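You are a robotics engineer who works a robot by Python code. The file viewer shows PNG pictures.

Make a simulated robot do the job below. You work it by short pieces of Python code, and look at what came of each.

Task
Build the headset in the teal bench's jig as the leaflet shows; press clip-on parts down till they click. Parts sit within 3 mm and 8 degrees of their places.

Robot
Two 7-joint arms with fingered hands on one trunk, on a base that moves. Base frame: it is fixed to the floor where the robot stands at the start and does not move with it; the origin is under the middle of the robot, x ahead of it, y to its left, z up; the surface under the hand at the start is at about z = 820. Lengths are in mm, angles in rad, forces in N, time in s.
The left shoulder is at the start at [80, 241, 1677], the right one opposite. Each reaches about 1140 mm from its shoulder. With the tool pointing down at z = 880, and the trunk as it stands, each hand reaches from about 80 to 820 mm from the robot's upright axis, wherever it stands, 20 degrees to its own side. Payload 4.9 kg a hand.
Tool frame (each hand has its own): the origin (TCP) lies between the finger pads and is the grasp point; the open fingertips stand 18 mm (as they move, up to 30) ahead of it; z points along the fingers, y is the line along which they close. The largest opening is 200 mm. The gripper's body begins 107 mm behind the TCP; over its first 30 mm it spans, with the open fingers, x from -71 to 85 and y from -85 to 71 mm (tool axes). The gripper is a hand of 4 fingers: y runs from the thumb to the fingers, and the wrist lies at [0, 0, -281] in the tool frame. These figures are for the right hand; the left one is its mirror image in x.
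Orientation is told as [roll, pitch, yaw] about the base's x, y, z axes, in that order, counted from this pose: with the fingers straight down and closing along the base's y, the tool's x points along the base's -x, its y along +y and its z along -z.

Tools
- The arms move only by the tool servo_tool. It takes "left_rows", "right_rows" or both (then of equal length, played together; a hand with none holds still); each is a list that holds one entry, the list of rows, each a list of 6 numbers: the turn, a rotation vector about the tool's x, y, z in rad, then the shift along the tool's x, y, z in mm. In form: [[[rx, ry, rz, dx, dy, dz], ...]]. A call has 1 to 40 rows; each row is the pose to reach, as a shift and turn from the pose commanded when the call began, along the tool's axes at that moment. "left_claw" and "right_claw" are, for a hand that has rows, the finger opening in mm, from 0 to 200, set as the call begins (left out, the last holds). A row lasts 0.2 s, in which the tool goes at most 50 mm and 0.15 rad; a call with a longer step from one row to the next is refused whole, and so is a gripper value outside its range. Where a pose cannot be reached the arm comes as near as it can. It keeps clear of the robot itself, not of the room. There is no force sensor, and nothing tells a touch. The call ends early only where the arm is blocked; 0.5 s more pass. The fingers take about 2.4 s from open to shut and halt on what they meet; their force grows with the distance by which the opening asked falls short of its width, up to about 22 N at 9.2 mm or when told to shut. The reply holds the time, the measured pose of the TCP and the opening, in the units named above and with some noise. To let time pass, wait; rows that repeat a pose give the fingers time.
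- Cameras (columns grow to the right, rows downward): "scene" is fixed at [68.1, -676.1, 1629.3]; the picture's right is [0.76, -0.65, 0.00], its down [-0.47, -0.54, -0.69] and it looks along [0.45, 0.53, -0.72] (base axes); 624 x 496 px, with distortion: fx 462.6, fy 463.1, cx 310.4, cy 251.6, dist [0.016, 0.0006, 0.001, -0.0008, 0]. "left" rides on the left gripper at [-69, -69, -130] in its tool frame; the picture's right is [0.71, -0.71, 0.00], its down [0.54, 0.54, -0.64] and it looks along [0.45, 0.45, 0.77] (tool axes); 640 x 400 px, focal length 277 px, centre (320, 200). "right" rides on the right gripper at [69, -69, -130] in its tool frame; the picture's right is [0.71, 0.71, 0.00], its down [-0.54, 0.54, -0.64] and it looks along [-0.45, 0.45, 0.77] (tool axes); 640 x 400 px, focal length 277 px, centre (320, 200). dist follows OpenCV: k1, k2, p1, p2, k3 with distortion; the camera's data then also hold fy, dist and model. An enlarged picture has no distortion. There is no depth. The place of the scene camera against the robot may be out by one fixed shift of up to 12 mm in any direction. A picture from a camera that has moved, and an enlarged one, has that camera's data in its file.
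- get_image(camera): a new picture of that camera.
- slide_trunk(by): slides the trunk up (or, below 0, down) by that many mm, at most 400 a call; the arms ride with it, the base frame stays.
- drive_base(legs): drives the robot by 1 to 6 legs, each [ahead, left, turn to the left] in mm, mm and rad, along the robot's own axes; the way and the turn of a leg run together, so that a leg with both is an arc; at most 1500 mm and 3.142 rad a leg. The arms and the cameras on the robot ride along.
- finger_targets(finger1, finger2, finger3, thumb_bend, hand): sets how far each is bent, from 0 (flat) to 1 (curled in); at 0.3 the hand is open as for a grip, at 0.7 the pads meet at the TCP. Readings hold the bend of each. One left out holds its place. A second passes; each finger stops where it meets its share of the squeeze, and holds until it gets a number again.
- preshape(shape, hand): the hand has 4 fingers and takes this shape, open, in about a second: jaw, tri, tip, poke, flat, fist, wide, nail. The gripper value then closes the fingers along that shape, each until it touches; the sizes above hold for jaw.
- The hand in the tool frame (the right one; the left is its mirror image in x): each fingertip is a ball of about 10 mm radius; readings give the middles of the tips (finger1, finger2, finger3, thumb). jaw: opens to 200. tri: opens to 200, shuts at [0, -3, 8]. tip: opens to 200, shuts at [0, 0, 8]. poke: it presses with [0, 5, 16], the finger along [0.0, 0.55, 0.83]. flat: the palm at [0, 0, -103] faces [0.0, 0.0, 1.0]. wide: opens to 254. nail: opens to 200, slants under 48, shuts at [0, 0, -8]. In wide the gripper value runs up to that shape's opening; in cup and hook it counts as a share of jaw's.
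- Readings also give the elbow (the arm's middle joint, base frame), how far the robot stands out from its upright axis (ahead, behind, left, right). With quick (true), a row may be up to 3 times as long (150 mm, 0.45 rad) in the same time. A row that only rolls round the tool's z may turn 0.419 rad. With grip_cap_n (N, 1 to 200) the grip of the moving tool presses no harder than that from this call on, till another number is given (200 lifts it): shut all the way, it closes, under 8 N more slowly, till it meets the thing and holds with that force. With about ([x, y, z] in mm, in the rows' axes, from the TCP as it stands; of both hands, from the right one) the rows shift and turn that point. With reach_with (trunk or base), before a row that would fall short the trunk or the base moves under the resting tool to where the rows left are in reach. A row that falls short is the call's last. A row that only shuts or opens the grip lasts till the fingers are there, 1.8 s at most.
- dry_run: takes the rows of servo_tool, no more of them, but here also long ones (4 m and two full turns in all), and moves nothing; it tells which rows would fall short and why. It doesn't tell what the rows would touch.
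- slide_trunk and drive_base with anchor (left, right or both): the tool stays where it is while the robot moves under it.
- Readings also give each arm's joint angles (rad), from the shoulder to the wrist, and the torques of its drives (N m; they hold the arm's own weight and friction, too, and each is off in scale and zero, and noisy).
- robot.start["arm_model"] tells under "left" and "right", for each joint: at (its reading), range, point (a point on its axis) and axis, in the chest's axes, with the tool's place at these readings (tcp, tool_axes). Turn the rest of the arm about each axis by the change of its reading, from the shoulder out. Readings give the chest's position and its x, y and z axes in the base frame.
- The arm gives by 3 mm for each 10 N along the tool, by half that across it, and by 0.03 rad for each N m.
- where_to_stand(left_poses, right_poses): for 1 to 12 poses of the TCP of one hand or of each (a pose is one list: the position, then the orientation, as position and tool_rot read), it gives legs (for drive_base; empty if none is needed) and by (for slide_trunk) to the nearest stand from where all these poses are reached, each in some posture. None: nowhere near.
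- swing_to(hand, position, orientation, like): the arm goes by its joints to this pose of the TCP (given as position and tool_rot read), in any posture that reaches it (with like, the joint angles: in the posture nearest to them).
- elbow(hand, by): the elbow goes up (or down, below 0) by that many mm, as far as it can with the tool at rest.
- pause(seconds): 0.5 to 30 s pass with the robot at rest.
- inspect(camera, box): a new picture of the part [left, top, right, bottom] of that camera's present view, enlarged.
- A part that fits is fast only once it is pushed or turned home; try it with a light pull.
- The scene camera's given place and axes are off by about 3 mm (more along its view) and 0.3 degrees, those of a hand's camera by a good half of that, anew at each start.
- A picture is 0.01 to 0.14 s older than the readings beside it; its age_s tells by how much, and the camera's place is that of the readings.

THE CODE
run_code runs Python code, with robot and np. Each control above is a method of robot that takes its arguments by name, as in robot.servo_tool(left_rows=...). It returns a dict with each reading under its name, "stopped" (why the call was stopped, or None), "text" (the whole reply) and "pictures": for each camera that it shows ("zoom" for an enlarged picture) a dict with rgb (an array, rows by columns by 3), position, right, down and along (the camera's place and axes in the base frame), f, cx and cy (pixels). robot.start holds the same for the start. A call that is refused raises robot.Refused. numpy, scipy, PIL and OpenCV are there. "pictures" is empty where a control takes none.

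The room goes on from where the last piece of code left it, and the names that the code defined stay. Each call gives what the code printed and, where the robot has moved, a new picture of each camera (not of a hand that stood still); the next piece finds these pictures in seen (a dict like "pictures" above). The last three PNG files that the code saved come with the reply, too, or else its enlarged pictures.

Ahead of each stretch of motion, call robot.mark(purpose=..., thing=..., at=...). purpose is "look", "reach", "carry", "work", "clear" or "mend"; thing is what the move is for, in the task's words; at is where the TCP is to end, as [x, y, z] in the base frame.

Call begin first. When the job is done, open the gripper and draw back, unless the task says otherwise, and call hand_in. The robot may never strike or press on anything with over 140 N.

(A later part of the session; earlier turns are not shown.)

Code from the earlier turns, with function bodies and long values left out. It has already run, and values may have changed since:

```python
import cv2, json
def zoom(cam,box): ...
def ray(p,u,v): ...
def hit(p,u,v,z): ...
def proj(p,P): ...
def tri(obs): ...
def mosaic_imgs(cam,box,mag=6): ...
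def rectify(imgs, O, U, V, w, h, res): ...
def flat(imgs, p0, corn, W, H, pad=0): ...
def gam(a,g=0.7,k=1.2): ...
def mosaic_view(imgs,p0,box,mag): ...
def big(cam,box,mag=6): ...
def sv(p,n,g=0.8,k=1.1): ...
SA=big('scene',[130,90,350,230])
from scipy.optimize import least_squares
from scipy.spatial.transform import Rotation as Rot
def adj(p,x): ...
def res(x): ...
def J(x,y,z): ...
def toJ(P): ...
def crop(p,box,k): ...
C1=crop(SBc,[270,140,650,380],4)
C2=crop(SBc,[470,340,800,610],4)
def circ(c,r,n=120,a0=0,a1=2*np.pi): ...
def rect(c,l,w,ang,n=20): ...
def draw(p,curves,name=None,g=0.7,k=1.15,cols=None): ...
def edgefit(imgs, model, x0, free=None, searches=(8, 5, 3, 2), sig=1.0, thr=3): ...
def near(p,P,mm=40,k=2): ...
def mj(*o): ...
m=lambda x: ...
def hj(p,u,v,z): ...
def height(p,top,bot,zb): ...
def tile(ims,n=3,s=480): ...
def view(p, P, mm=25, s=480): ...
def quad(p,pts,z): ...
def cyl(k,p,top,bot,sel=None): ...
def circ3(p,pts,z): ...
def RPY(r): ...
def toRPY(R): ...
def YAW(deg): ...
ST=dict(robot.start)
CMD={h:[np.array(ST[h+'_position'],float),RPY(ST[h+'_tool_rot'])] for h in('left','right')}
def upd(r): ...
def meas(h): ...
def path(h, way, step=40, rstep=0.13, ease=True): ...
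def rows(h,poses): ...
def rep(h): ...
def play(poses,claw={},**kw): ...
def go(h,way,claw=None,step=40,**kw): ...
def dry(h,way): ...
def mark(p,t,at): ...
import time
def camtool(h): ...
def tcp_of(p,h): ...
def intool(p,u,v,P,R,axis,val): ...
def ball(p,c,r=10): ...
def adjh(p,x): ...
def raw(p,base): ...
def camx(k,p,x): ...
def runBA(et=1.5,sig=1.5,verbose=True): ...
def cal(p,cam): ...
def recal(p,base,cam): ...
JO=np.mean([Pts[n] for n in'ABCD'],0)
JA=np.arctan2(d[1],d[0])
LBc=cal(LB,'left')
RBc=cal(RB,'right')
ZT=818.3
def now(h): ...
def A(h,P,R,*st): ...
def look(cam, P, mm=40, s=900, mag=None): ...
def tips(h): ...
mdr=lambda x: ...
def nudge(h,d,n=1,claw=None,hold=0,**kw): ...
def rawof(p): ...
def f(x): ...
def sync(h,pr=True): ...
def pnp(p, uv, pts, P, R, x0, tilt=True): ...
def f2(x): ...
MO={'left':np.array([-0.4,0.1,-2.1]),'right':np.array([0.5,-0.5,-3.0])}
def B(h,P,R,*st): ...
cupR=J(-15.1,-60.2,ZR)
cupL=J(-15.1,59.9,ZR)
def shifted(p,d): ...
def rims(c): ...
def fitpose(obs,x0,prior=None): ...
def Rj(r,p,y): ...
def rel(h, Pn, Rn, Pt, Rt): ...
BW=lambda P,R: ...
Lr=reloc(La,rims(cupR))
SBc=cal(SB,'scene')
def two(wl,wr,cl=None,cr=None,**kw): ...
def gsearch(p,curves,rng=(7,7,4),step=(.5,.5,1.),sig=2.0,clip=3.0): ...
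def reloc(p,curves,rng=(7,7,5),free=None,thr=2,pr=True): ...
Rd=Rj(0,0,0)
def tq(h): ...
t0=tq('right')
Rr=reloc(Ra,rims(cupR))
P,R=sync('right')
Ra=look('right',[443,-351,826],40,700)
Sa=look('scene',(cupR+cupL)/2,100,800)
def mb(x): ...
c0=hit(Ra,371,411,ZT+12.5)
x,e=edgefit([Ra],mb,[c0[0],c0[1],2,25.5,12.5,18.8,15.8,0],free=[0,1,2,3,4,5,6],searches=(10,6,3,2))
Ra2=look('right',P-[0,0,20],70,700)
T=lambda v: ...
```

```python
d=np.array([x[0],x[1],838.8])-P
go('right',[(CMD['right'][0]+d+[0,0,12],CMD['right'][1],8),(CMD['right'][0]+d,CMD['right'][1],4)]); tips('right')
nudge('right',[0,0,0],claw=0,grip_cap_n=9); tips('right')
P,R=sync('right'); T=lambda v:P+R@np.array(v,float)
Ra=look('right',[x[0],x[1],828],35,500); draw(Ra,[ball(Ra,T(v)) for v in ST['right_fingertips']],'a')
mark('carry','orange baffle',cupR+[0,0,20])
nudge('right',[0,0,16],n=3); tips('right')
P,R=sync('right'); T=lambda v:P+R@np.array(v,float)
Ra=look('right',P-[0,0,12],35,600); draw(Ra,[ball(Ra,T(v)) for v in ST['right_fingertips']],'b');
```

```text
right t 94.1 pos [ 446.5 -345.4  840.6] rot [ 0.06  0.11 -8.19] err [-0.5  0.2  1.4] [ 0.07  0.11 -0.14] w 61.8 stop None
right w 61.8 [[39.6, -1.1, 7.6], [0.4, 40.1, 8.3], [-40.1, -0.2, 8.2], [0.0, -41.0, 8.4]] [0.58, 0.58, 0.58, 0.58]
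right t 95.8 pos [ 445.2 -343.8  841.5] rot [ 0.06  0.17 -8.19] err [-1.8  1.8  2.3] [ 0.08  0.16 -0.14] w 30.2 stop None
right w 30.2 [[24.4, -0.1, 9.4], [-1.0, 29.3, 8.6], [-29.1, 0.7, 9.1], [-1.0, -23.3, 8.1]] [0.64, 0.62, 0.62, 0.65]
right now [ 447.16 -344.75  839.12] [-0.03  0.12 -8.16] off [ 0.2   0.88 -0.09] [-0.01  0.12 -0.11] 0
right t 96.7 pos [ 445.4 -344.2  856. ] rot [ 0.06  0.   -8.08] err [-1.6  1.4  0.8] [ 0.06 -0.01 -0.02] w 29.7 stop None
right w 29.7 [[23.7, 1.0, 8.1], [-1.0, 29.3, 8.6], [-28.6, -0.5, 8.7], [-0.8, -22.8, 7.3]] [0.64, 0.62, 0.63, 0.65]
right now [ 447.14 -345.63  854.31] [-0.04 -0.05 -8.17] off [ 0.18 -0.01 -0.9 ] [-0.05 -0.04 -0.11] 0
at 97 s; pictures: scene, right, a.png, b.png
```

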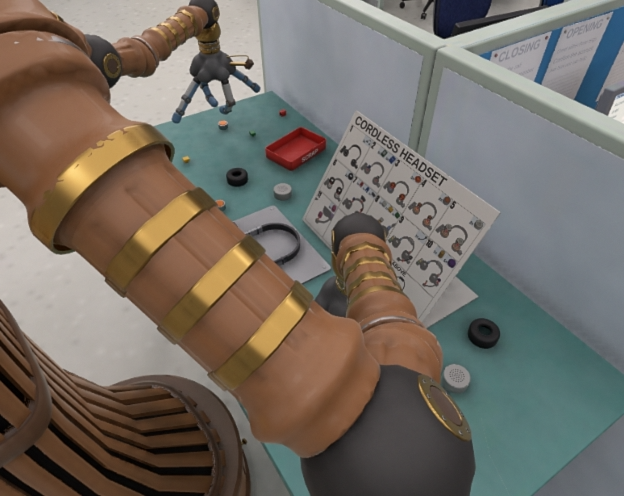

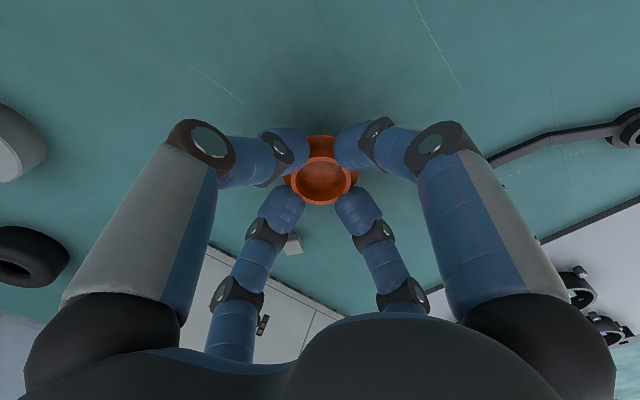

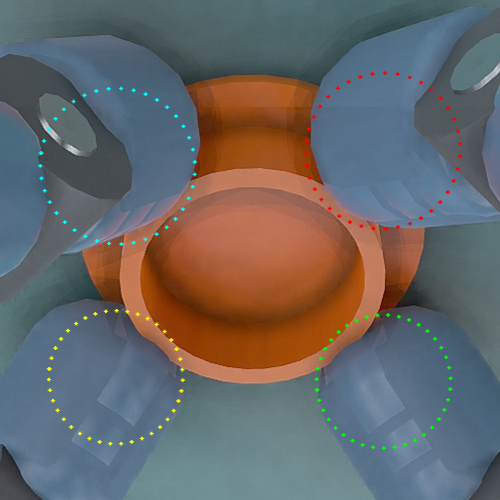

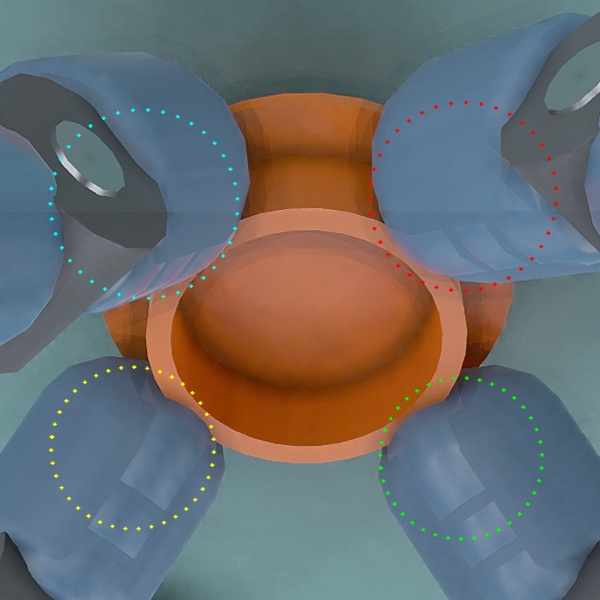

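```python
def rings(x,spec):
    Ro=Rot.from_euler('xy',x[3:5]).as_matrix()
    return [x[:3]+circ([0,0,z],r)@Ro.T for r,z in spec]
BAF=[(18.75,0),(15.85,0),(25.6,-10.3)]
def fitround(p,spec,c0,rng=(6,6,4),tilt=True,thr=2,fixz=False):
    d,s=gsearch(p,rings(np.r_[c0,0,0],spec),rng if not fixz else (rng[0],rng[1],0))
    fr=[0,1]+([] if fixz else [2])+([3,4] if tilt else [])
    x,e=edgefit([p],lambda x:rings(x,spec),np.r_[np.array(c0)+d,0,0],free=fr,searches=(6,4,2),sig=1.2,thr=thr)
    return x,e
x,e=fitround(Ra,BAF,P+R@np.array([-2.5,3,8.5])); print(R.T@(x[:3]-P),np.degrees(x[3:]),e)
x2,e=fitround(Ra,BAF,P+R@np.array([-2.5,3,8.5]),tilt=False); print(R.T@(x2[:3]-P),e)
draw(Ra,rings(x,BAF),'a')
tb=R.T@(x[:3]-P)
assert abs(tb[2]-8.5)<3 and np.abs(x[3:]).max()<0.12
Pt=cupR+[0,0,12.2]-Rd@tb
go('right',[B('right',P+[0,10,25],Rd,15),B('right',Pt+[2,-25,22],Rd,35),B('right',Pt+[0,0,10],Rd,10)]); tips('right')
P,R=sync('right')
Ra=look('right',cupR+[0,0,10],45,800); Rr=reloc(Ra,rims(cupR)); Pn=P+Rr['d']
x,e=fitround(Rr,BAF,Pn+R@tb,rng=(3,3,2)); print(R.T@(x[:3]-Pn),np.degrees(x[3:]),e,x[:3]-cupR)
draw(Rr,rims(cupR)+rings(x,BAF),'b',.6);
```

```text
[-2.526  3.648  9.152] [-1.222  0.72 ] (0.21, 212, 242)
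[-2.949  4.07  10.084] (0.54, 189, 243)
right t 99.7 pos [424.9 -67.9 875.3] rot [-0.06  0.11 -8.19] err [0.5 0.9 0.4] [-0.04  0.12 -0.14] w 30.1 stop None
right w 30.1 [[23.7, 1.0, 8.1], [-1.0, 28.4, 8.1], [-28.6, -0.5, 8.7], [-0.8, -22.8, 7.3]] [0.64, 0.63, 0.63, 0.65]
right now [424.46 -69.42 874.52] [-0.13  0.02 -8.17] off [ 0.05 -0.61 -0.33] [-0.13  0.04 -0.12] 0
reloc [-5.77 -5.68 -0.86] (0.66, 59, 91) 0.77
[-2.73   3.503  8.97 ] [-0.588  1.073] (0.24, 212, 241) [-5.336 -5.486 21.334]
at 100 s; pictures: scene, right, a.png, b.png
```

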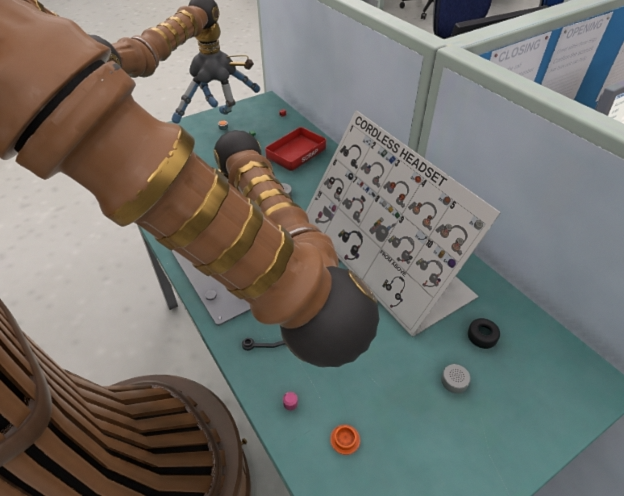

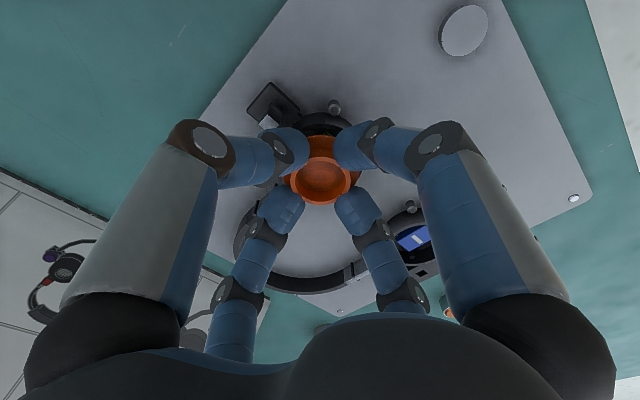

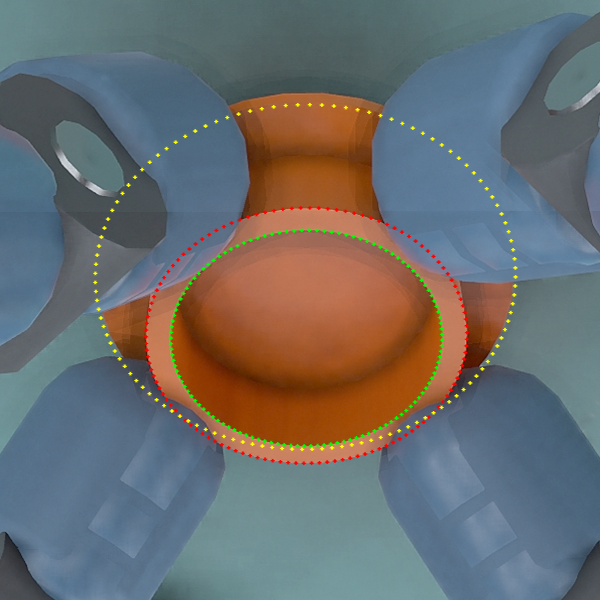

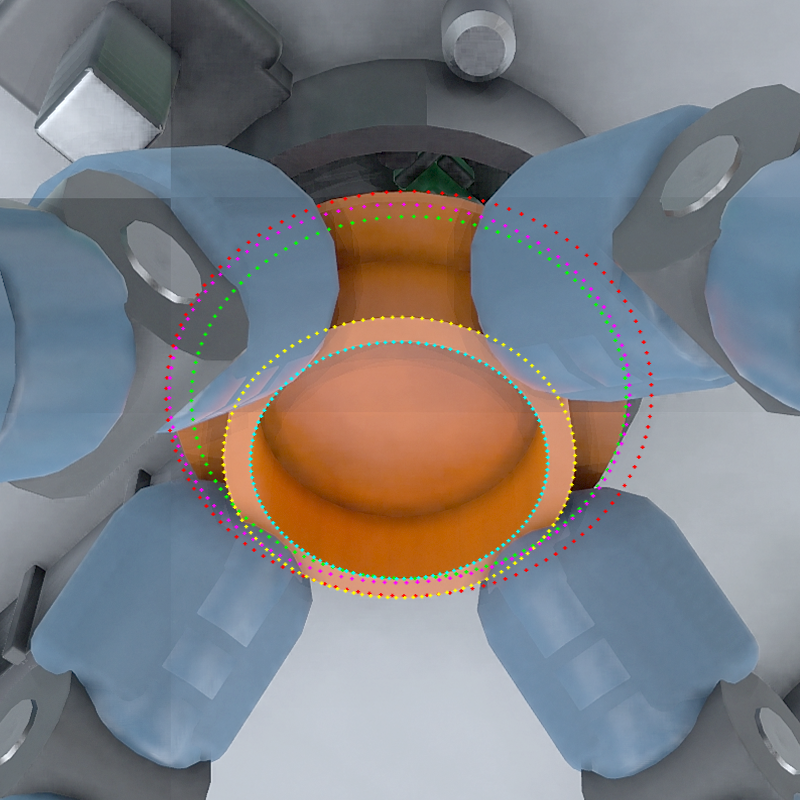

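```python
def seg(a,b,n=20): return np.linspace(np.array(a,float),np.array(b,float),n)
def JC(c): 
    c=np.atleast_2d(c); ca,sa=np.cos(JA),np.sin(JA)
    return np.stack([JO[0]+c[:,0]*ca-c[:,1]*sa,JO[1]+c[:,0]*sa+c[:,1]*ca,c[:,2]],1)
def sq(cx,cy,z,a,b,n=10,f=0.85):
    return [JC(seg((cx+a,cy-b*f,z),(cx+a,cy+b*f,z),n)),JC(seg((cx-a,cy-b*f,z),(cx-a,cy+b*f,z),n)),JC(seg((cx-a*f,cy+b,z),(cx+a*f,cy+b,z),n)),JC(seg((cx-a*f,cy-b,z),(cx+a*f,cy-b,z),n))]
SBr=reloc(SBc,rims(cupR)+rims(cupL),rng=(1,1,0),free=[0,1])
C1r=recal(C1,SA,'scene');C2r=recal(C2,SA,'scene'); C1r=shifted(C1r,SBr['d']);C2r=shifted(C2r,SBr['d'])
print('pegs',mj((C2r,752,562),(Lr,316,47)),mj((C2r,90,408),(Lr,67,404)), hj(C2r,207,767,832.3),[hj(C1r,*q,832.3) for q in[(298,583),(614,815),(918,681)]])
print('post',mj((C2r,634,663),(Lr,595,130)),mj((C2r,683,732),(Lr,668,63)),[hj(C2r,*q,845.3) for q in[(634,663),(683,732),(598,772),(543,706)]])
print('band',mj((C2r,657,317),(Lr,135,229)),mj((C2r,683,353),(Lr,163,193)),mj((C2r,855,277),(Lr,17,60)))
print('disc',circ3(SBr,[(272,603),(310,570),(339,592),(300,623)],829),toJ(circ3(SBr,[(272,603),(310,570),(339,592),(300,623)],829)[0]),height(SBr,(302,623),(303,632),823.4))
for z in(839,841):print([hj(C2r,*q,z) for q in [(855,277),(817,228),(1077,178),(1037,130),(1190,127),(1163,92)]],[hj(C1r,*q,z) for q in [(1070,348),(1032,303),(1280,261),(1243,215),(1388,208),(1364,181)]])
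print([hj(C1r,*q,837) for q in [(160,362),(240,327),(275,376),(196,410),(373,272),(488,288),(584,187),(700,202)]])
print('band h',height(C2r,(1190,127),(1197,238),823.4),'cup h',height(C2r,(372,691),(395,812),823.4))
RW=cal(big('right',[130,0,620,320],3),'right'); sv(RW,'a',.6)
```

```text
reloc [-0.05  0.34 -0.  ] (0.23, 449, 472) 2.49
pegs (array([ 10.7, -82.5, 833.5]), [0.4, 0.4]) (array([-15.4,   2.6, 784.3]), [7.4, 7.4]) [-43.7 -75.7 832.3] [array([-43.9,  78.1, 832.3]), array([-31.6,  31.5, 832.3]), array([  2. ,  31.8, 832.3])]
post (array([-10.4, -99.7, 849.3]), [0.1, 0.1]) (array([ -10.4, -108.8,  848.7]), [0.0, 0.0]) [array([ -9. , -96.4, 845.3]), array([  -9.3, -106.1,  845.3]), array([ -18.1, -106.1,  845.3]), array([-18.5, -96.4, 845.3])]
band (array([ 13.8, -59. , 844.5]), [0.2, 0.2]) (array([ 14.1, -63.5, 843.4]), [0.1, 0.1]) (array([ 32.9, -63.5, 842.7]), [0.1, 0.1])
disc (array([320.9, -48.8, 829. ]), np.float64(24.4)) [-122.859  -57.527  829.   ] 828.4564822108103
[array([ 34.4, -60.4, 839. ]), array([ 34.5, -52.8, 839. ]), array([ 58.7, -60.7, 839. ]), array([ 58.7, -53.1, 839. ]), array([ 71.3, -60.9, 839. ]), array([ 71.5, -55.4, 839. ])] [array([ 34.4,  59.7, 839. ]), array([ 34.2,  67.8, 839. ]), array([ 58.5,  59.5, 839. ]), array([ 58.6,  67.7, 839. ]), array([ 71.6,  60.5, 839. ]), array([ 71.5,  65.4, 839. ])]
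[array([ 33.6, -62. , 841. ]), array([ 33.7, -54.5, 841. ]), array([ 57.9, -62.4, 841. ]), array([ 57.8, -54.8, 841. ]), array([ 70.4, -62.5, 841. ]), array([ 70.6, -57.1, 841. ])] [array([ 33.6,  57.8, 841. ]), array([ 33.4,  65.8, 841. ]), array([ 57.6,  57.5, 841. ]), array([ 57.7,  65.7, 841. ]), array([ 70.7,  58.5, 841. ]), array([ 70.6,  63.4, 841. ])]
[array([-43.6, 110.4, 837. ]), array([-34.6, 110.7, 837. ]), array([-34.7, 102.1, 837. ]), array([-43.5, 101.9, 837. ]), array([-19.7, 110.8, 837. ]), array([-10.8, 102.2, 837. ]), array([  4.2, 110.6, 837. ]), array([ 13.2, 102. , 837. ])]
band h 839.194200368229 cup h 840.8568817101814
at 100 s; pictures: a.png
```

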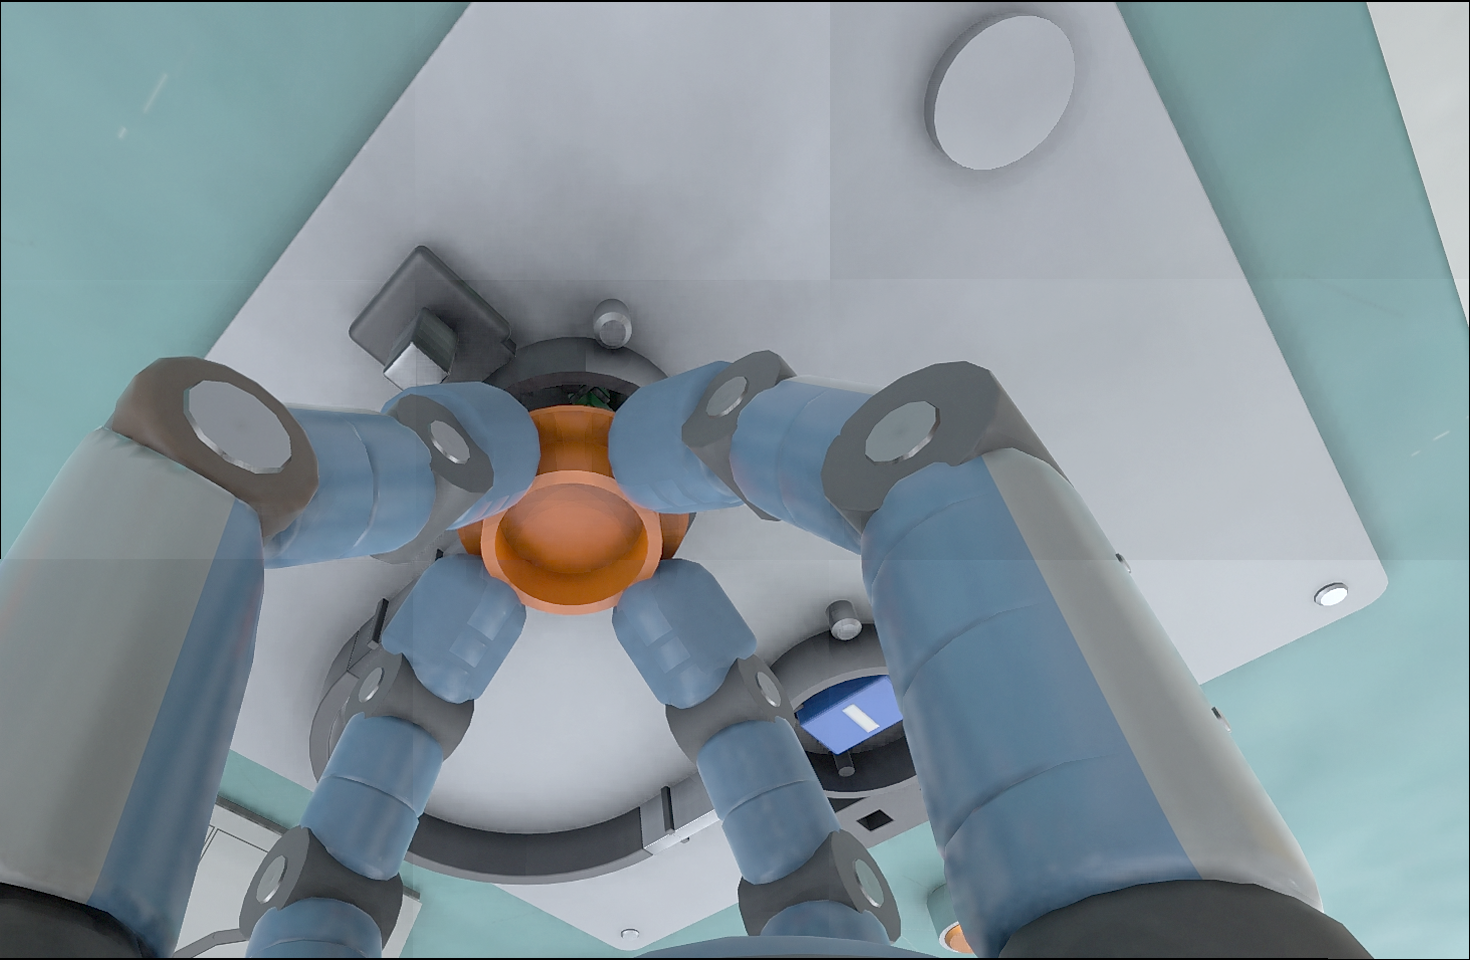

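```python
M0=dict(cx=-15.1,cyR=-60.2,cyL=59.9,cxL=-15.1,zr=843.35,px=-14.9,py=-104.3,pz=849,pa=4.6,rp=33.8,zp=833.5,pr=2.6,dx=-123,dy=-57.5,dz=829.5,dr=12.2,sx=132.5,sy=122.4,zs=825.3,sr=3.1,bx=70.5,by=-0.15,bz=841.3,bi=57.5,bo=62.5,hx=-15.3,hy=106.2,hz=837.2,ha=4.35,hp=24.,ex=142.5,ey=132.5,ez=824.5)
MK=list(M0)
def jig(M):
    G={}
    for n,cx,cy,sg in(('R',M['cx'],M['cyR'],-1),('L',M['cxL'],M['cyL'],1)):
        G['rim'+n]=[JC(circ([cx,cy,M['zr']],29,90)),JC(circ([cx,cy,M['zr']],26,90))]
        G['peg'+n]=[JC(circ([cx+M['rp']*np.cos(a),cy+sg*M['rp']*np.sin(a),M['zp']],M['pr'],24)) for a in np.radians([40,150,-120,-60])]
        G['str'+n]=[JC(seg((18,M['by']+sg*r,M['bz']),(68,M['by']+sg*r,M['bz']),24)) for r in(M['bi'],M['bo'])]
    G['post']=sq(M['px'],M['py'],M['pz'],M['pa'],M['pa'])
    G['disc']=[JC(circ([M['dx'],M['dy'],M['dz']],M['dr'],60))]
    G['screw']=[JC(circ([a*M['sx'],b*M['sy'],M['zs']],M['sr'],20)) for a in(-1,1) for b in(-1,1)]
    G['arc']=[JC(circ([M['bx'],M['by'],M['bz']],r,70,-np.pi/2,np.pi/2)) for r in(M['bi'],M['bo'])]
    G['hole']=sum([sq(M['hx']+k*M['hp'],M['hy'],M['hz'],M['ha'],M['ha'],7) for k in(-1,0,1)],[])
    G['plate']=sq(0,0,M['ez'],M['ex'],M['ey'],40,0.93)
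    return G
def allc(G,keys=None): return sum([G[k] for k in (keys or G)],[])
def prep(p,sig=1.0):
    g=gam(p['rgb'],0.6,1.0).astype(np.float32); g=cv2.GaussianBlur(g,(0,0),sig)
    a=p['rgb'].astype(np.float32); mx=a.max(-1); mn=a.min(-1)
    blue=((a[...,2]-a[...,0])>0.22*mx+4)&(a[...,2]>a[...,1]*1.06)
    warm=(a[...,0]-a[...,2])>0.2*mx+4
    m=cv2.dilate((blue|warm|(mx<2)).astype(np.uint8),np.ones((7,7),np.uint8))>0
    return g,m
def edges(p,g,m,curves,S,thr=2):
    out=[]
    for c in curves:
        uv=proj(p,c); t=np.gradient(uv,axis=0); t/=np.linalg.norm(t,axis=1)[:,None]+1e-9; n=np.stack([-t[:,1],t[:,0]],1)
        ss=np.arange(-S-1,S+1.01,.25); q=(uv[:,None]+n[:,None]*ss[None,:,None]-.5).astype(np.float32)
        pr=cv2.remap(g,q[...,0],q[...,1],cv2.INTER_LINEAR,borderMode=cv2.BORDER_REPLICATE)
        q2=(q+1.5*t[:,None]).astype(np.float32); q3=(q-1.5*t[:,None]).astype(np.float32)
        pr=(pr+cv2.remap(g,q2[...,0],q2[...,1],cv2.INTER_LINEAR,borderMode=cv2.BORDER_REPLICATE)+cv2.remap(g,q3[...,0],q3[...,1],cv2.INTER_LINEAR,borderMode=cv2.BORDER_REPLICATE))/3
        d=np.linalg.norm(pr[:,8:]-pr[:,:-8],axis=-1)/2; sm=ss[4:-4]
        j=np.argmax(d*np.exp(-(sm/(1.5*S))**2),1); st=d[np.arange(len(j)),j]; H,W=g.shape[:2]
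        ok=(st>thr)&(j>0)&(j<len(sm)-1)&(uv[:,0]>3)&(uv[:,0]<W-3)&(uv[:,1]>3)&(uv[:,1]<H-3)&((c-p['position'])@p['along']>20)
        if m is not None: ok&=~m[np.clip(uv[:,1],0,H-1).astype(int),np.clip(uv[:,0],0,W-1).astype(int)]
        out.append((ok,uv+n*sm[j][:,None],n))
    return [np.concatenate(a) for a in zip(*out)]
def pose6(p,y,piv):
    Rr_=Rot.from_rotvec(y[3:6]).as_matrix(); q=dict(p); q['position']=piv+Rr_@(p['position']-piv)+y[:3]
    for k in('right','down','along'): q[k]=Rr_@p[k]
    return q
d,s_=gsearch(RW,allc(jig(M0),['rimL','pegR','pegL','post','disc','arc','hole']),(6,6,3),(.75,.75,1)); print(d,s_)
PICS=[SBr,Lr,shifted(RW,-d),LBc,RBc]; PRE=[prep(p) for p in PICS]; piv=J(0,0,840)
xm=np.r_[[M0[k] for k in MK],np.zeros(6*len(PICS))]; xm0=xm.copy(); nm=len(MK)
for S in(5,4,3,2,2):
    cs=allc(jig(dict(zip(MK,xm))))
    E=[edges(pose6(p,xm[nm+6*i:nm+6*i+6],piv),*PRE[i],cs,S) for i,p in enumerate(PICS)]
    def f(x):
        c=np.concatenate(allc(jig(dict(zip(MK,x))))); out=[]
        for i,p in enumerate(PICS):
            ok,e,n=E[i]; out.append(((proj(pose6(p,x[nm+6*i:nm+6*i+6],piv),c[ok])-e[ok])*n[ok]).sum(1))
        y=x[nm:].reshape(-1,6); w=np.array([[.05]*3+[2e-4]*3]+[[3]*3+[.004]*3]*(len(PICS)-1))
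        return np.concatenate(out+[(x[:nm]-xm0[:nm])/2,(y/w).ravel()*.5])
    r_=least_squares(f,xm,loss='cauchy',f_scale=max(.4,S/5),x_scale='jac',max_nfev=15); xm=r_.x
M=dict(zip(MK,xm[:nm])); print({k:round(float(v),2) for k,v in M.items()}); print(xm[nm:].reshape(-1,6),np.median(abs(r_.fun)))
G=jig(M)
draw(pose6(PICS[2],xm[nm+12:nm+18],piv),allc(G),'a',.6,cols=[(255,0,0)]);
```

```text
[0.   0.75 0.  ] 0.9494505048935058
{'cx': -15.02, 'cyR': -60.24, 'cyL': 60.2, 'cxL': -15.03, 'zr': 842.4, 'px': -15.0, 'py': -104.3, 'pz': 848.06, 'pa': 4.51, 'rp': 33.65, 'zp': 832.34, 'pr': 2.79, 'dx': -123.34, 'dy': -58.26, 'dz': 829.37, 'dr': 12.0, 'sx': 132.3, 'sy': 122.42, 'zs': 824.83, 'sr': 3.08, 'bx': 70.17, 'by': -0.02, 'bz': 841.11, 'bi': 57.34, 'bo': 62.96, 'hx': -15.0, 'hy': 106.38, 'hz': 836.14, 'ha': 4.61, 'hp': 24.06, 'ex': 145.19, 'ey': 135.39, 'ez': 823.19}
[[-0.363 -0.753  0.007  0.002  0.001 -0.   ]
 [ 0.362 -0.1   -0.959  0.002 -0.    -0.006]
 [ 0.235 -0.169 -1.164  0.001 -0.002 -0.006]
 [ 0.491  0.397 -0.548 -0.     0.001  0.001]
 [ 0.064 -1.056  0.323  0.002 -0.001 -0.002]] 0.19126101342571492
at 100 s; pictures: a.png
```

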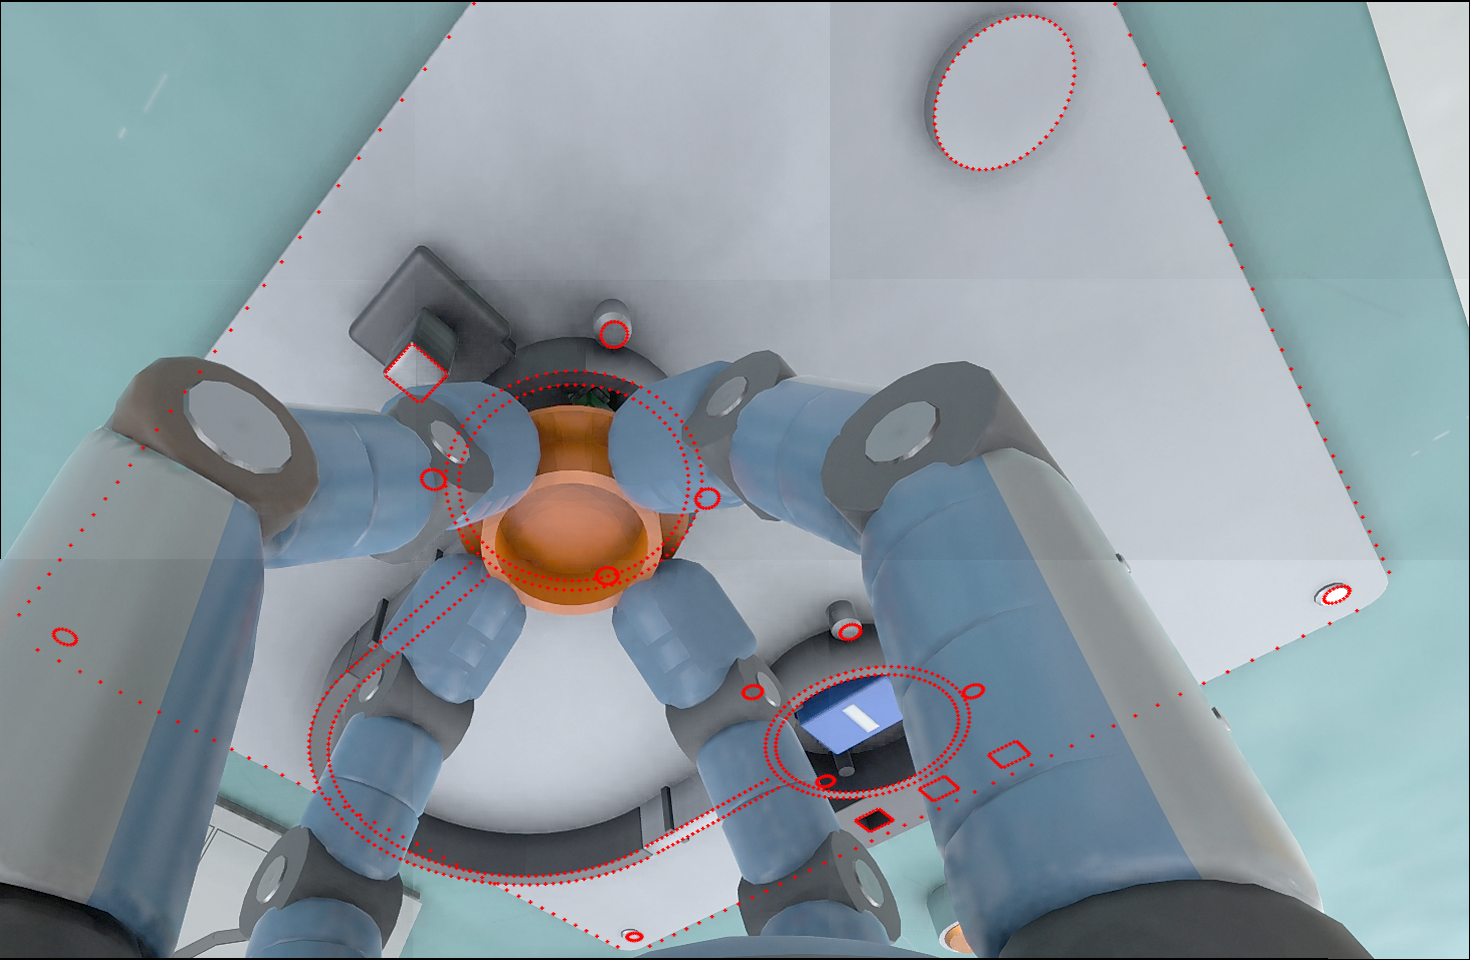

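```python
ZR=M['zr']; cupR=J(-15.02,-60.22,ZR); cupL=J(-15.02,60.22,ZR)
FR=['rimR','rimL','post','arc','strR','strL','hole']
def locate(h,target,keys=FR,extra=[],mm=45,s=900,rng=(6,6,4),pr=True,wide=True):
    P,R=sync(h,False)
    C=look(h,target,mm,s); Wd=cal(big(h,[40,0,600,320],2.5),h)
    cs=allc(G,keys)+extra
    pre=[prep(C,1.2),prep(Wd,0.8)]; pics=[C,Wd]
    # coarse search on both pictures
    pts=np.concatenate(cs); ax=[np.arange(-r,r+1e-6,st) for r,st in zip(rng,(.6,.6,1.))]
    D=np.stack(np.meshgrid(*ax,indexing='ij'),-1).reshape(-1,3); sc=np.zeros(len(D))
    for p,(g,m),sg in zip(pics,pre,(2.5,1.2)):
        g2=cv2.GaussianBlur(g,(0,0),sg); gx=cv2.Sobel(g2,cv2.CV_32F,1,0)/8; gy=cv2.Sobel(g2,cv2.CV_32F,0,1)/8; gx[m]=0;gy[m]=0
        N=np.concatenate([(lambda t:np.stack([-t[:,1],t[:,0]],1)/(np.linalg.norm(t,axis=1)[:,None]+1e-9))(np.gradient(proj(p,c),axis=0)) for c in cs])
        H,W=g.shape[:2]; uv=proj(p,pts); ok=(uv[:,0]>0)&(uv[:,0]<W)&(uv[:,1]>0)&(uv[:,1]<H); q=pts[ok];N=N[ok]
        for i in range(0,len(D),500):
            uv=proj(p,q[None]+D[i:i+500,None]); u=np.clip(uv[...,0].astype(int),0,W-1); v=np.clip(uv[...,1].astype(int),0,H-1)
            a=np.linalg.norm(gx[v,u]*N[None,:,:1]+gy[v,u]*N[None,:,1:],axis=-1); b=np.linalg.norm(-gx[v,u]*N[None,:,1:]+gy[v,u]*N[None,:,:1],axis=-1)
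            sc[i:i+500]+=np.clip(a-3*b,0,2.5).sum(1)
    y=np.r_[-D[np.argmax(sc)],0,0,0]; piv=np.array(target,float)
    for Ss in((7,4),(5,3),(3,2),(2,1.5)):
        E=[edges(pose6(p,y,piv),*pr_,cs,S) for p,pr_,S in zip(pics,pre,Ss)]
        def f(y): return np.concatenate([((proj(pose6(p,y,piv),pts[ok])-e[ok])*n[ok]).sum(1)*w for p,(ok,e,n),w in zip(pics,E,(.6,1))]+[y[3:]/np.array([.002,.002,.01])*.5])
        r=least_squares(f,y,loss='cauchy',f_scale=Ss[1]/4,x_scale=[1,1,1,.005,.005,.005]); y=r.x
    n0=E[0][0].sum(); good=abs(r.fun)<.7
    Rr_=Rot.from_rotvec(y[3:]).as_matrix(); Pn=piv+Rr_@(P-piv)+y[:3]
    if pr: print('locate',y[:3].round(2),np.degrees(y[3:]).round(2),'close %d/%d wide %d/%d'%(good[:n0].sum(),n0,good[n0:-3].sum(),len(good)-3-n0),'true-cmd',(Pn-CMD[h][0]).round(2))
    return pose6(C,y,piv),Pn,Rr_@R,pose6(Wd,y,piv)
t_=time.time()
Rr,Pn,Rn,Wd=locate('right',cupR+[0,0,8]); print(time.time()-t_)
BAF=[(18.75,0),(15.85,0)]
x,e=fitround(Rr,BAF,Pn+Rn@tb,rng=(2,2,2)); print(Rn.T@(x[:3]-Pn),np.degrees(x[3:]),e,x[:3]-cupR)
draw(Rr,allc(G,FR)+rings(x,BAF+[(25.6,-12.2)]),'b',.6,cols=[(255,0,0)]);
```

```text
locate [-0.1  -0.74 -1.42] [ 0.07 -0.16 -0.39] close 54/55 wide 184/203 true-cmd [-0.14 -1.36 -1.77]
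26.59410810470581
[-2.743  3.535  9.01 ] [-0.553  0.842] (0.22, 195, 205) [ 0.231 -0.51  21.674]
at 100 s; pictures: b.png
```

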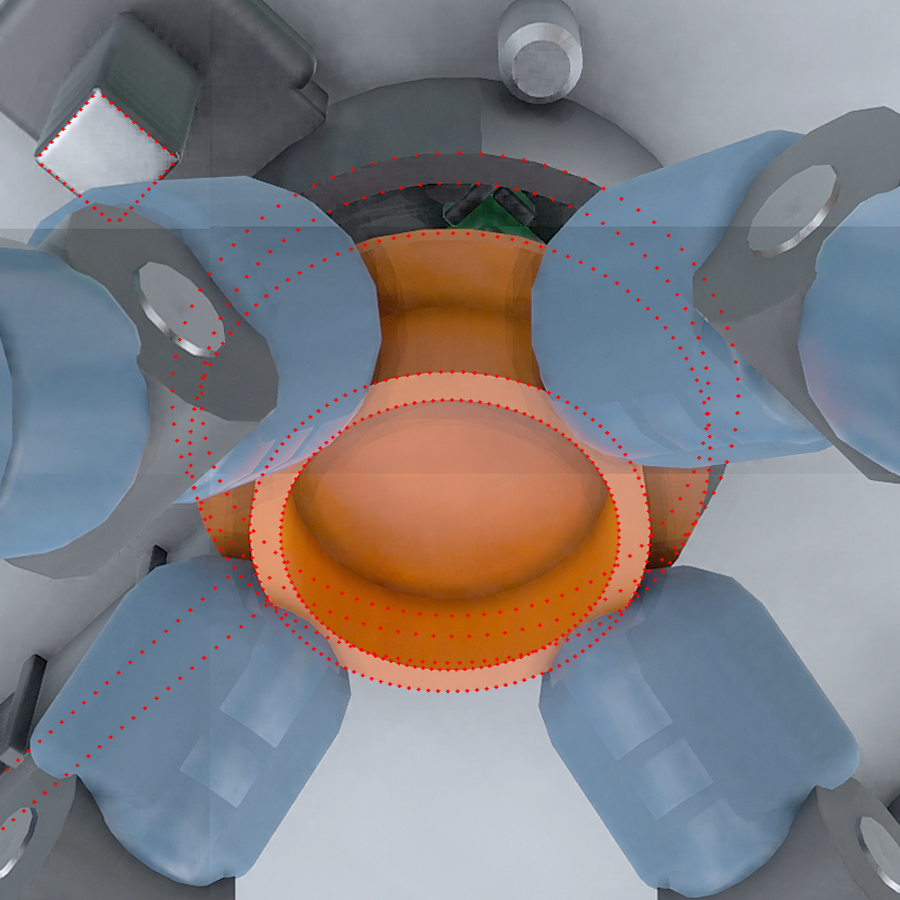

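```python
tb=Rn.T@(x[:3]-Pn)
nudge('right',[-0.05,0.6,-8.0],n=3)
Rr,Pn,Rn,Wd=locate('right',cupR+[0,0,4],rng=(4.2,4.2,3))
x,e=fitround(Rr,BAF,Pn+Rn@tb,rng=(1,1,1)); print(Rn.T@(x[:3]-Pn),np.degrees(x[3:]),e,x[:3]-cupR)
draw(view(Rr,cupR+[0,0,2],36,700),allc(G,FR)+rings(x,BAF),'b',.6,cols=[(255,0,0)]);
```

```text
right t 100.5 pos [423.9 -66.7 867.2] rot [-0.06  0.11 -8.19] err [-0.5  1.5  0.3] [-0.04  0.12 -0.14] w 30.1 stop None
locate [ 0.08 -1.71 -0.23] [-0.01 -0.11 -0.44] close 47/51 wide 180/197 true-cmd [-0.66 -1.41 -1.24]
[-2.693  3.483  8.896] [-0.602  0.915] (0.24, 193, 206) [-0.405  0.003 14.316]
at 101 s; pictures: scene, right, b.png
```

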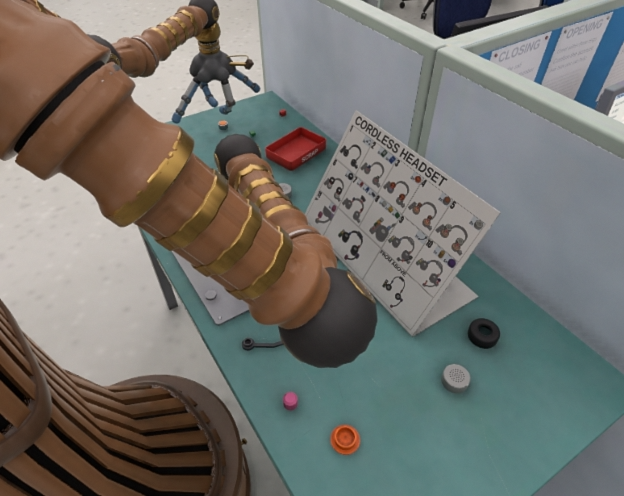

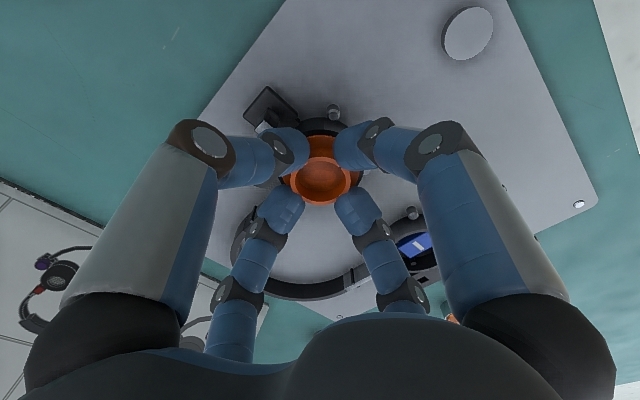

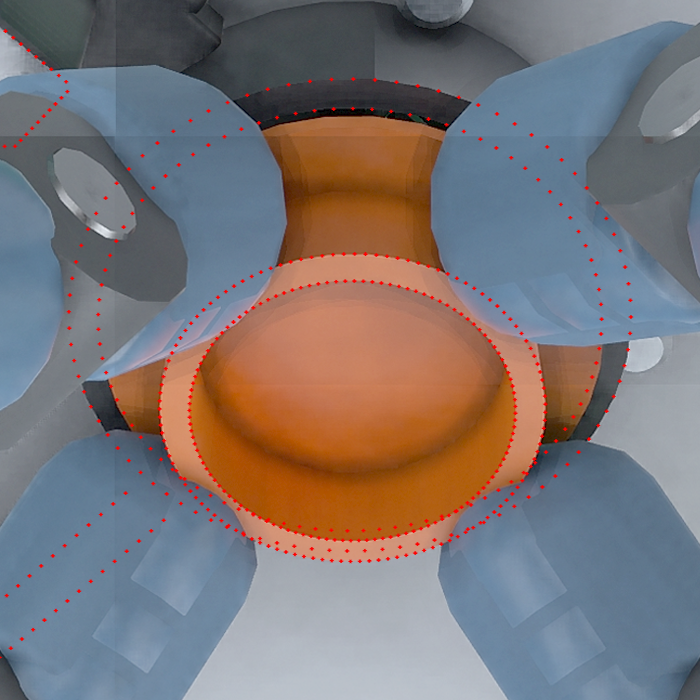

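```python
t0=tq('right')
p0,R0_=CMD['right']
play({'right':[(p0+[0.55,0.1,-1],R0_),(p0+[0.55,0.1,-3.2],R0_),(p0+[0.55,0.1,-5.6],R0_)]}); tips('right'); print(tq('right')-t0)
Rr,Pn,Rn,Wd=locate('right',cupR+[0,0,4],rng=(4.2,4.2,3))
x,e=fitround(Rr,BAF,Pn+Rn@tb,rng=(1.5,1.5,2)); print(Rn.T@(x[:3]-Pn),np.degrees(x[3:]),e,x[:3]-cupR)
draw(view(Rr,cupR+[0,0,2],36,700),allc(G,FR)+rings(x,BAF),'b',.6,cols=[(255,0,0)]);
```

```text
right t 101.4 pos [423.4 -67.3 865. ] rot [-0.17  0.   -8.19] err [-1.5  0.8  3.7] [-0.17  0.02 -0.14] w 30.0 stop None
right w 30.0 [[23.7, 1.0, 8.1], [-1.0, 28.4, 8.1], [-28.6, -0.5, 8.7], [0.0, -21.8, 7.8]] [0.64, 0.63, 0.63, 0.65]
[-0.72 -0.43 -1.33 -3.35  0.03  0.21 -0.09]
locate [-0.49 -1.75 -1.46] [ 0.01 -0.14 -0.35] close 55/60 wide 169/184 true-cmd [-0.74 -1.33  1.  ]
[-2.722  3.598  9.035] [-1.294  0.873] (0.23, 195, 207) [ 0.127  0.283 10.821]
at 101 s; pictures: scene, right, b.png
```

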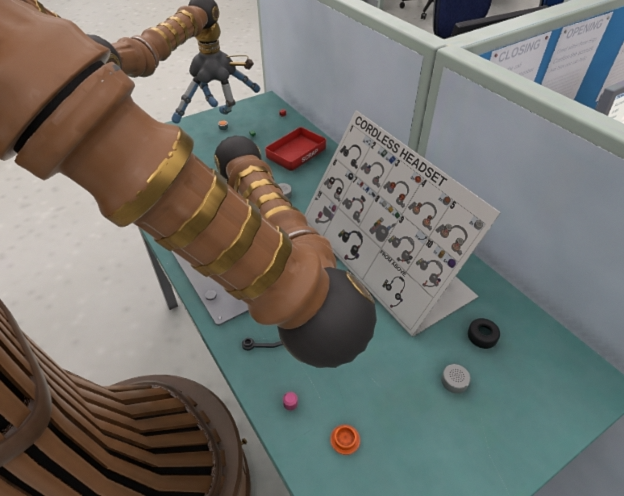

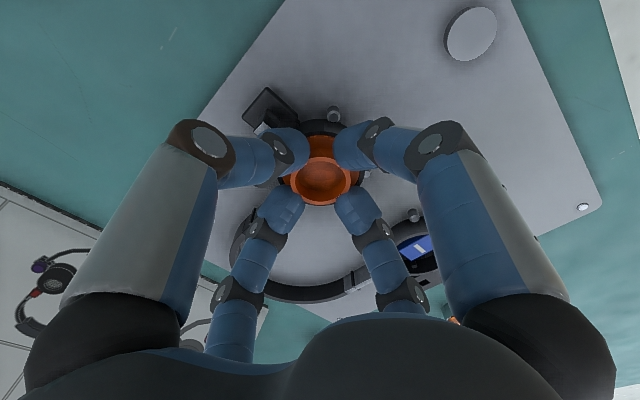

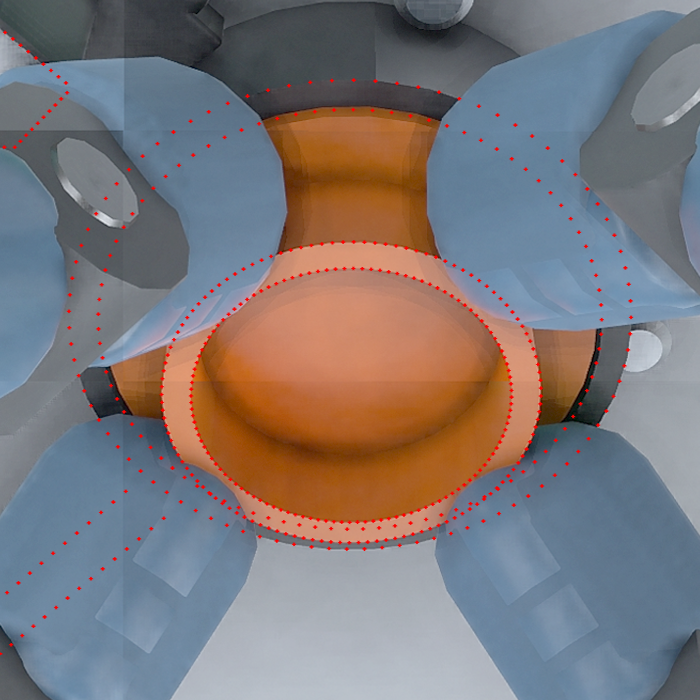

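```python
mark('work','orange baffle',cupR+[0,0,22])
nudge('right',[0,0,2.0],claw=46,hold=1,grip_cap_n=200); tips('right')
nudge('right',[0,0,10],n=1); tips('right')
Rr,Pn,Rn,Wd=locate('right',cupR+[0,0,4],rng=(4.2,4.2,3))
x,e=fitround(Rr,BAF,cupR+[0,0,7],rng=(2,2,4)); print(np.degrees(x[3:]),e,x[:3]-cupR)
draw(view(Rr,cupR+[0,0,2],36,700),allc(G,FR)+rings(x,BAF),'b',.6,cols=[(255,0,0)]);
```

```text
right t 102.3 pos [423.5 -67.3 865.1] rot [-0.06  0.11 -8.19] err [-1.4  0.8  1.8] [-0.04  0.12 -0.14] w 36.4 stop None
right w 36.4 [[26.9, 0.3, 7.8], [0.1, 30.6, 7.3], [-30.4, -0.6, 7.5], [-0.3, -25.9, 8.3]] [0.63, 0.62, 0.62, 0.63]
right t 103.0 pos [424.3 -67.9 876.1] rot [ 0.06  0.   -8.19] err [-0.6  0.2  2.8] [ 0.06 -0.01 -0.14] w 48.3 stop None
right w 48.3 [[33.6, -0.2, 8.1], [-0.1, 33.5, 8.1], [-33.7, 0.3, 7.4], [0.1, -33.7, 7.8]] [0.61, 0.61, 0.61, 0.6]
locate [ 0.28  0.79 -1.27] [ 0.09 -0.18 -0.11] close 89/91 wide 263/279 true-cmd [-0.85  0.08 -0.69]
[ 0.063 -0.085] (0.24, 238, 238) [0.575 0.128 6.271]
at 103 s; pictures: scene, right, b.png
```

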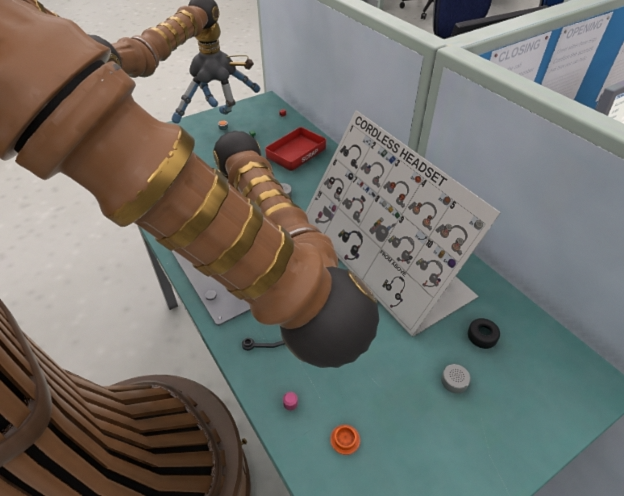

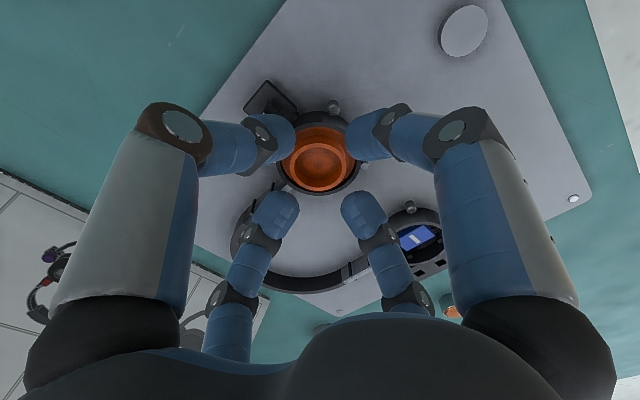

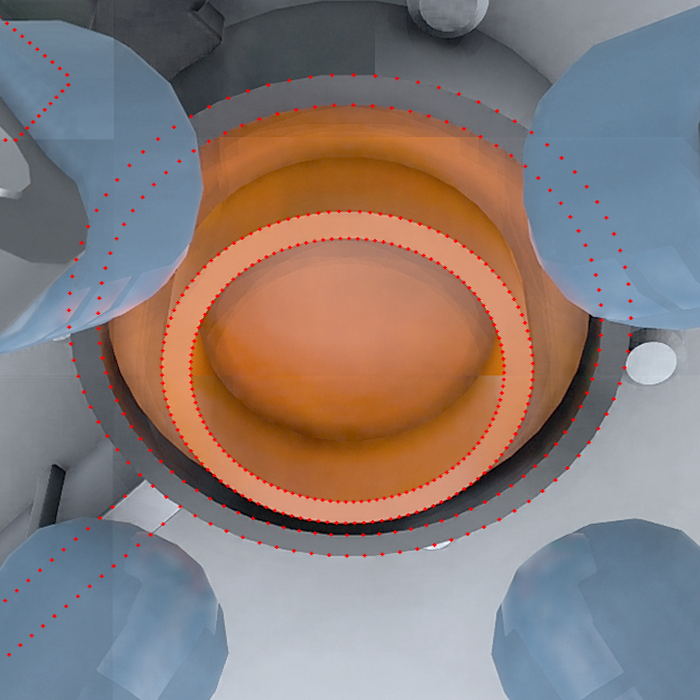

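```python
MO['right']=np.array([-0.6,-0.9,-1.2])
go('right',[B('right',cupR+[0.3,0,32],Rd,2)],claw=14); tips('right'); t0=tq('right')
go('right',[B('right',cupR+[0.3,0,16.5],Rd,4)]); tips('right'); print(tq('right')-t0)
P,R=sync('right')
go('right',[B('right',cupR+[0.3,0,36],Rd,10)],claw=58); tips('right')
Rr,Pn,Rn,Wd=locate('right',cupR+[0,0,4],rng=(4.2,4.2,3))
x,e=fitround(Rr,BAF,cupR+[0,0,7],rng=(2,2,4)); print(np.degrees(x[3:]),e,x[:3]-cupR)
draw(view(Rr,cupR+[0,0,2],36,500),allc(G,FR)+rings(x,BAF),'b',.6,cols=[(255,0,0)]);
```

```text
right t 104.1 pos [427.5 -62.7 876. ] rot [-0.06  0.11 -8.19] err [-0.7  3.   0.4] [-0.04  0.12 -0.14] w 18.5 stop None
right w 18.5 [[13.1, 0.5, 5.0], [-0.5, 12.3, 4.6], [-12.5, 0.4, 5.6], [-0.2, -13.8, 6.4]] [0.7, 0.7, 0.7, 0.67]
right t 105.4 pos [427.4 -64.6 865.9] rot [ 0.   -0.06 -8.19] err [-0.8  1.1  5.8] [-0.01 -0.06 -0.14] w 14.7 stop None
right w 14.7 [[11.2, -0.2, 3.9], [-0.2, 10.1, 3.4], [-11.6, -1.6, 5.4], [-0.5, -12.3, 6.2]] [0.71, 0.71, 0.71, 0.67]
[-1.42 -1.69 -3.84 -6.14 -0.02  0.23 -0.06]
right now [428.97 -63.65 864.92] [ 0.05 -0.13 -8.09] off [0.77 2.02 4.81] [ 0.03 -0.14 -0.04] 0
right t 106.3 pos [428.5 -64.3 881.4] rot [ 0.    0.   -8.25] err [0.3 1.4 1.8] [ 0.   0.  -0.2] w 56.8 stop None
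right w 56.8 [[38.9, 0.3, 7.7], [0.2, 38.9, 8.5], [-38.0, 0.2, 6.7], [0.0, -38.3, 7.5]] [0.58, 0.58, 0.59, 0.59]
locate [-0.49  0.51 -2.52] [ 0.07 -0.06 -0.04] close 121/123 wide 314/336 true-cmd [-0.71  1.39 -0.52]
[ 0.114 -0.067] (0.24, 240, 240) [ 0.922 -0.202  6.178]
at 106 s; pictures: scene, right, b.png
```

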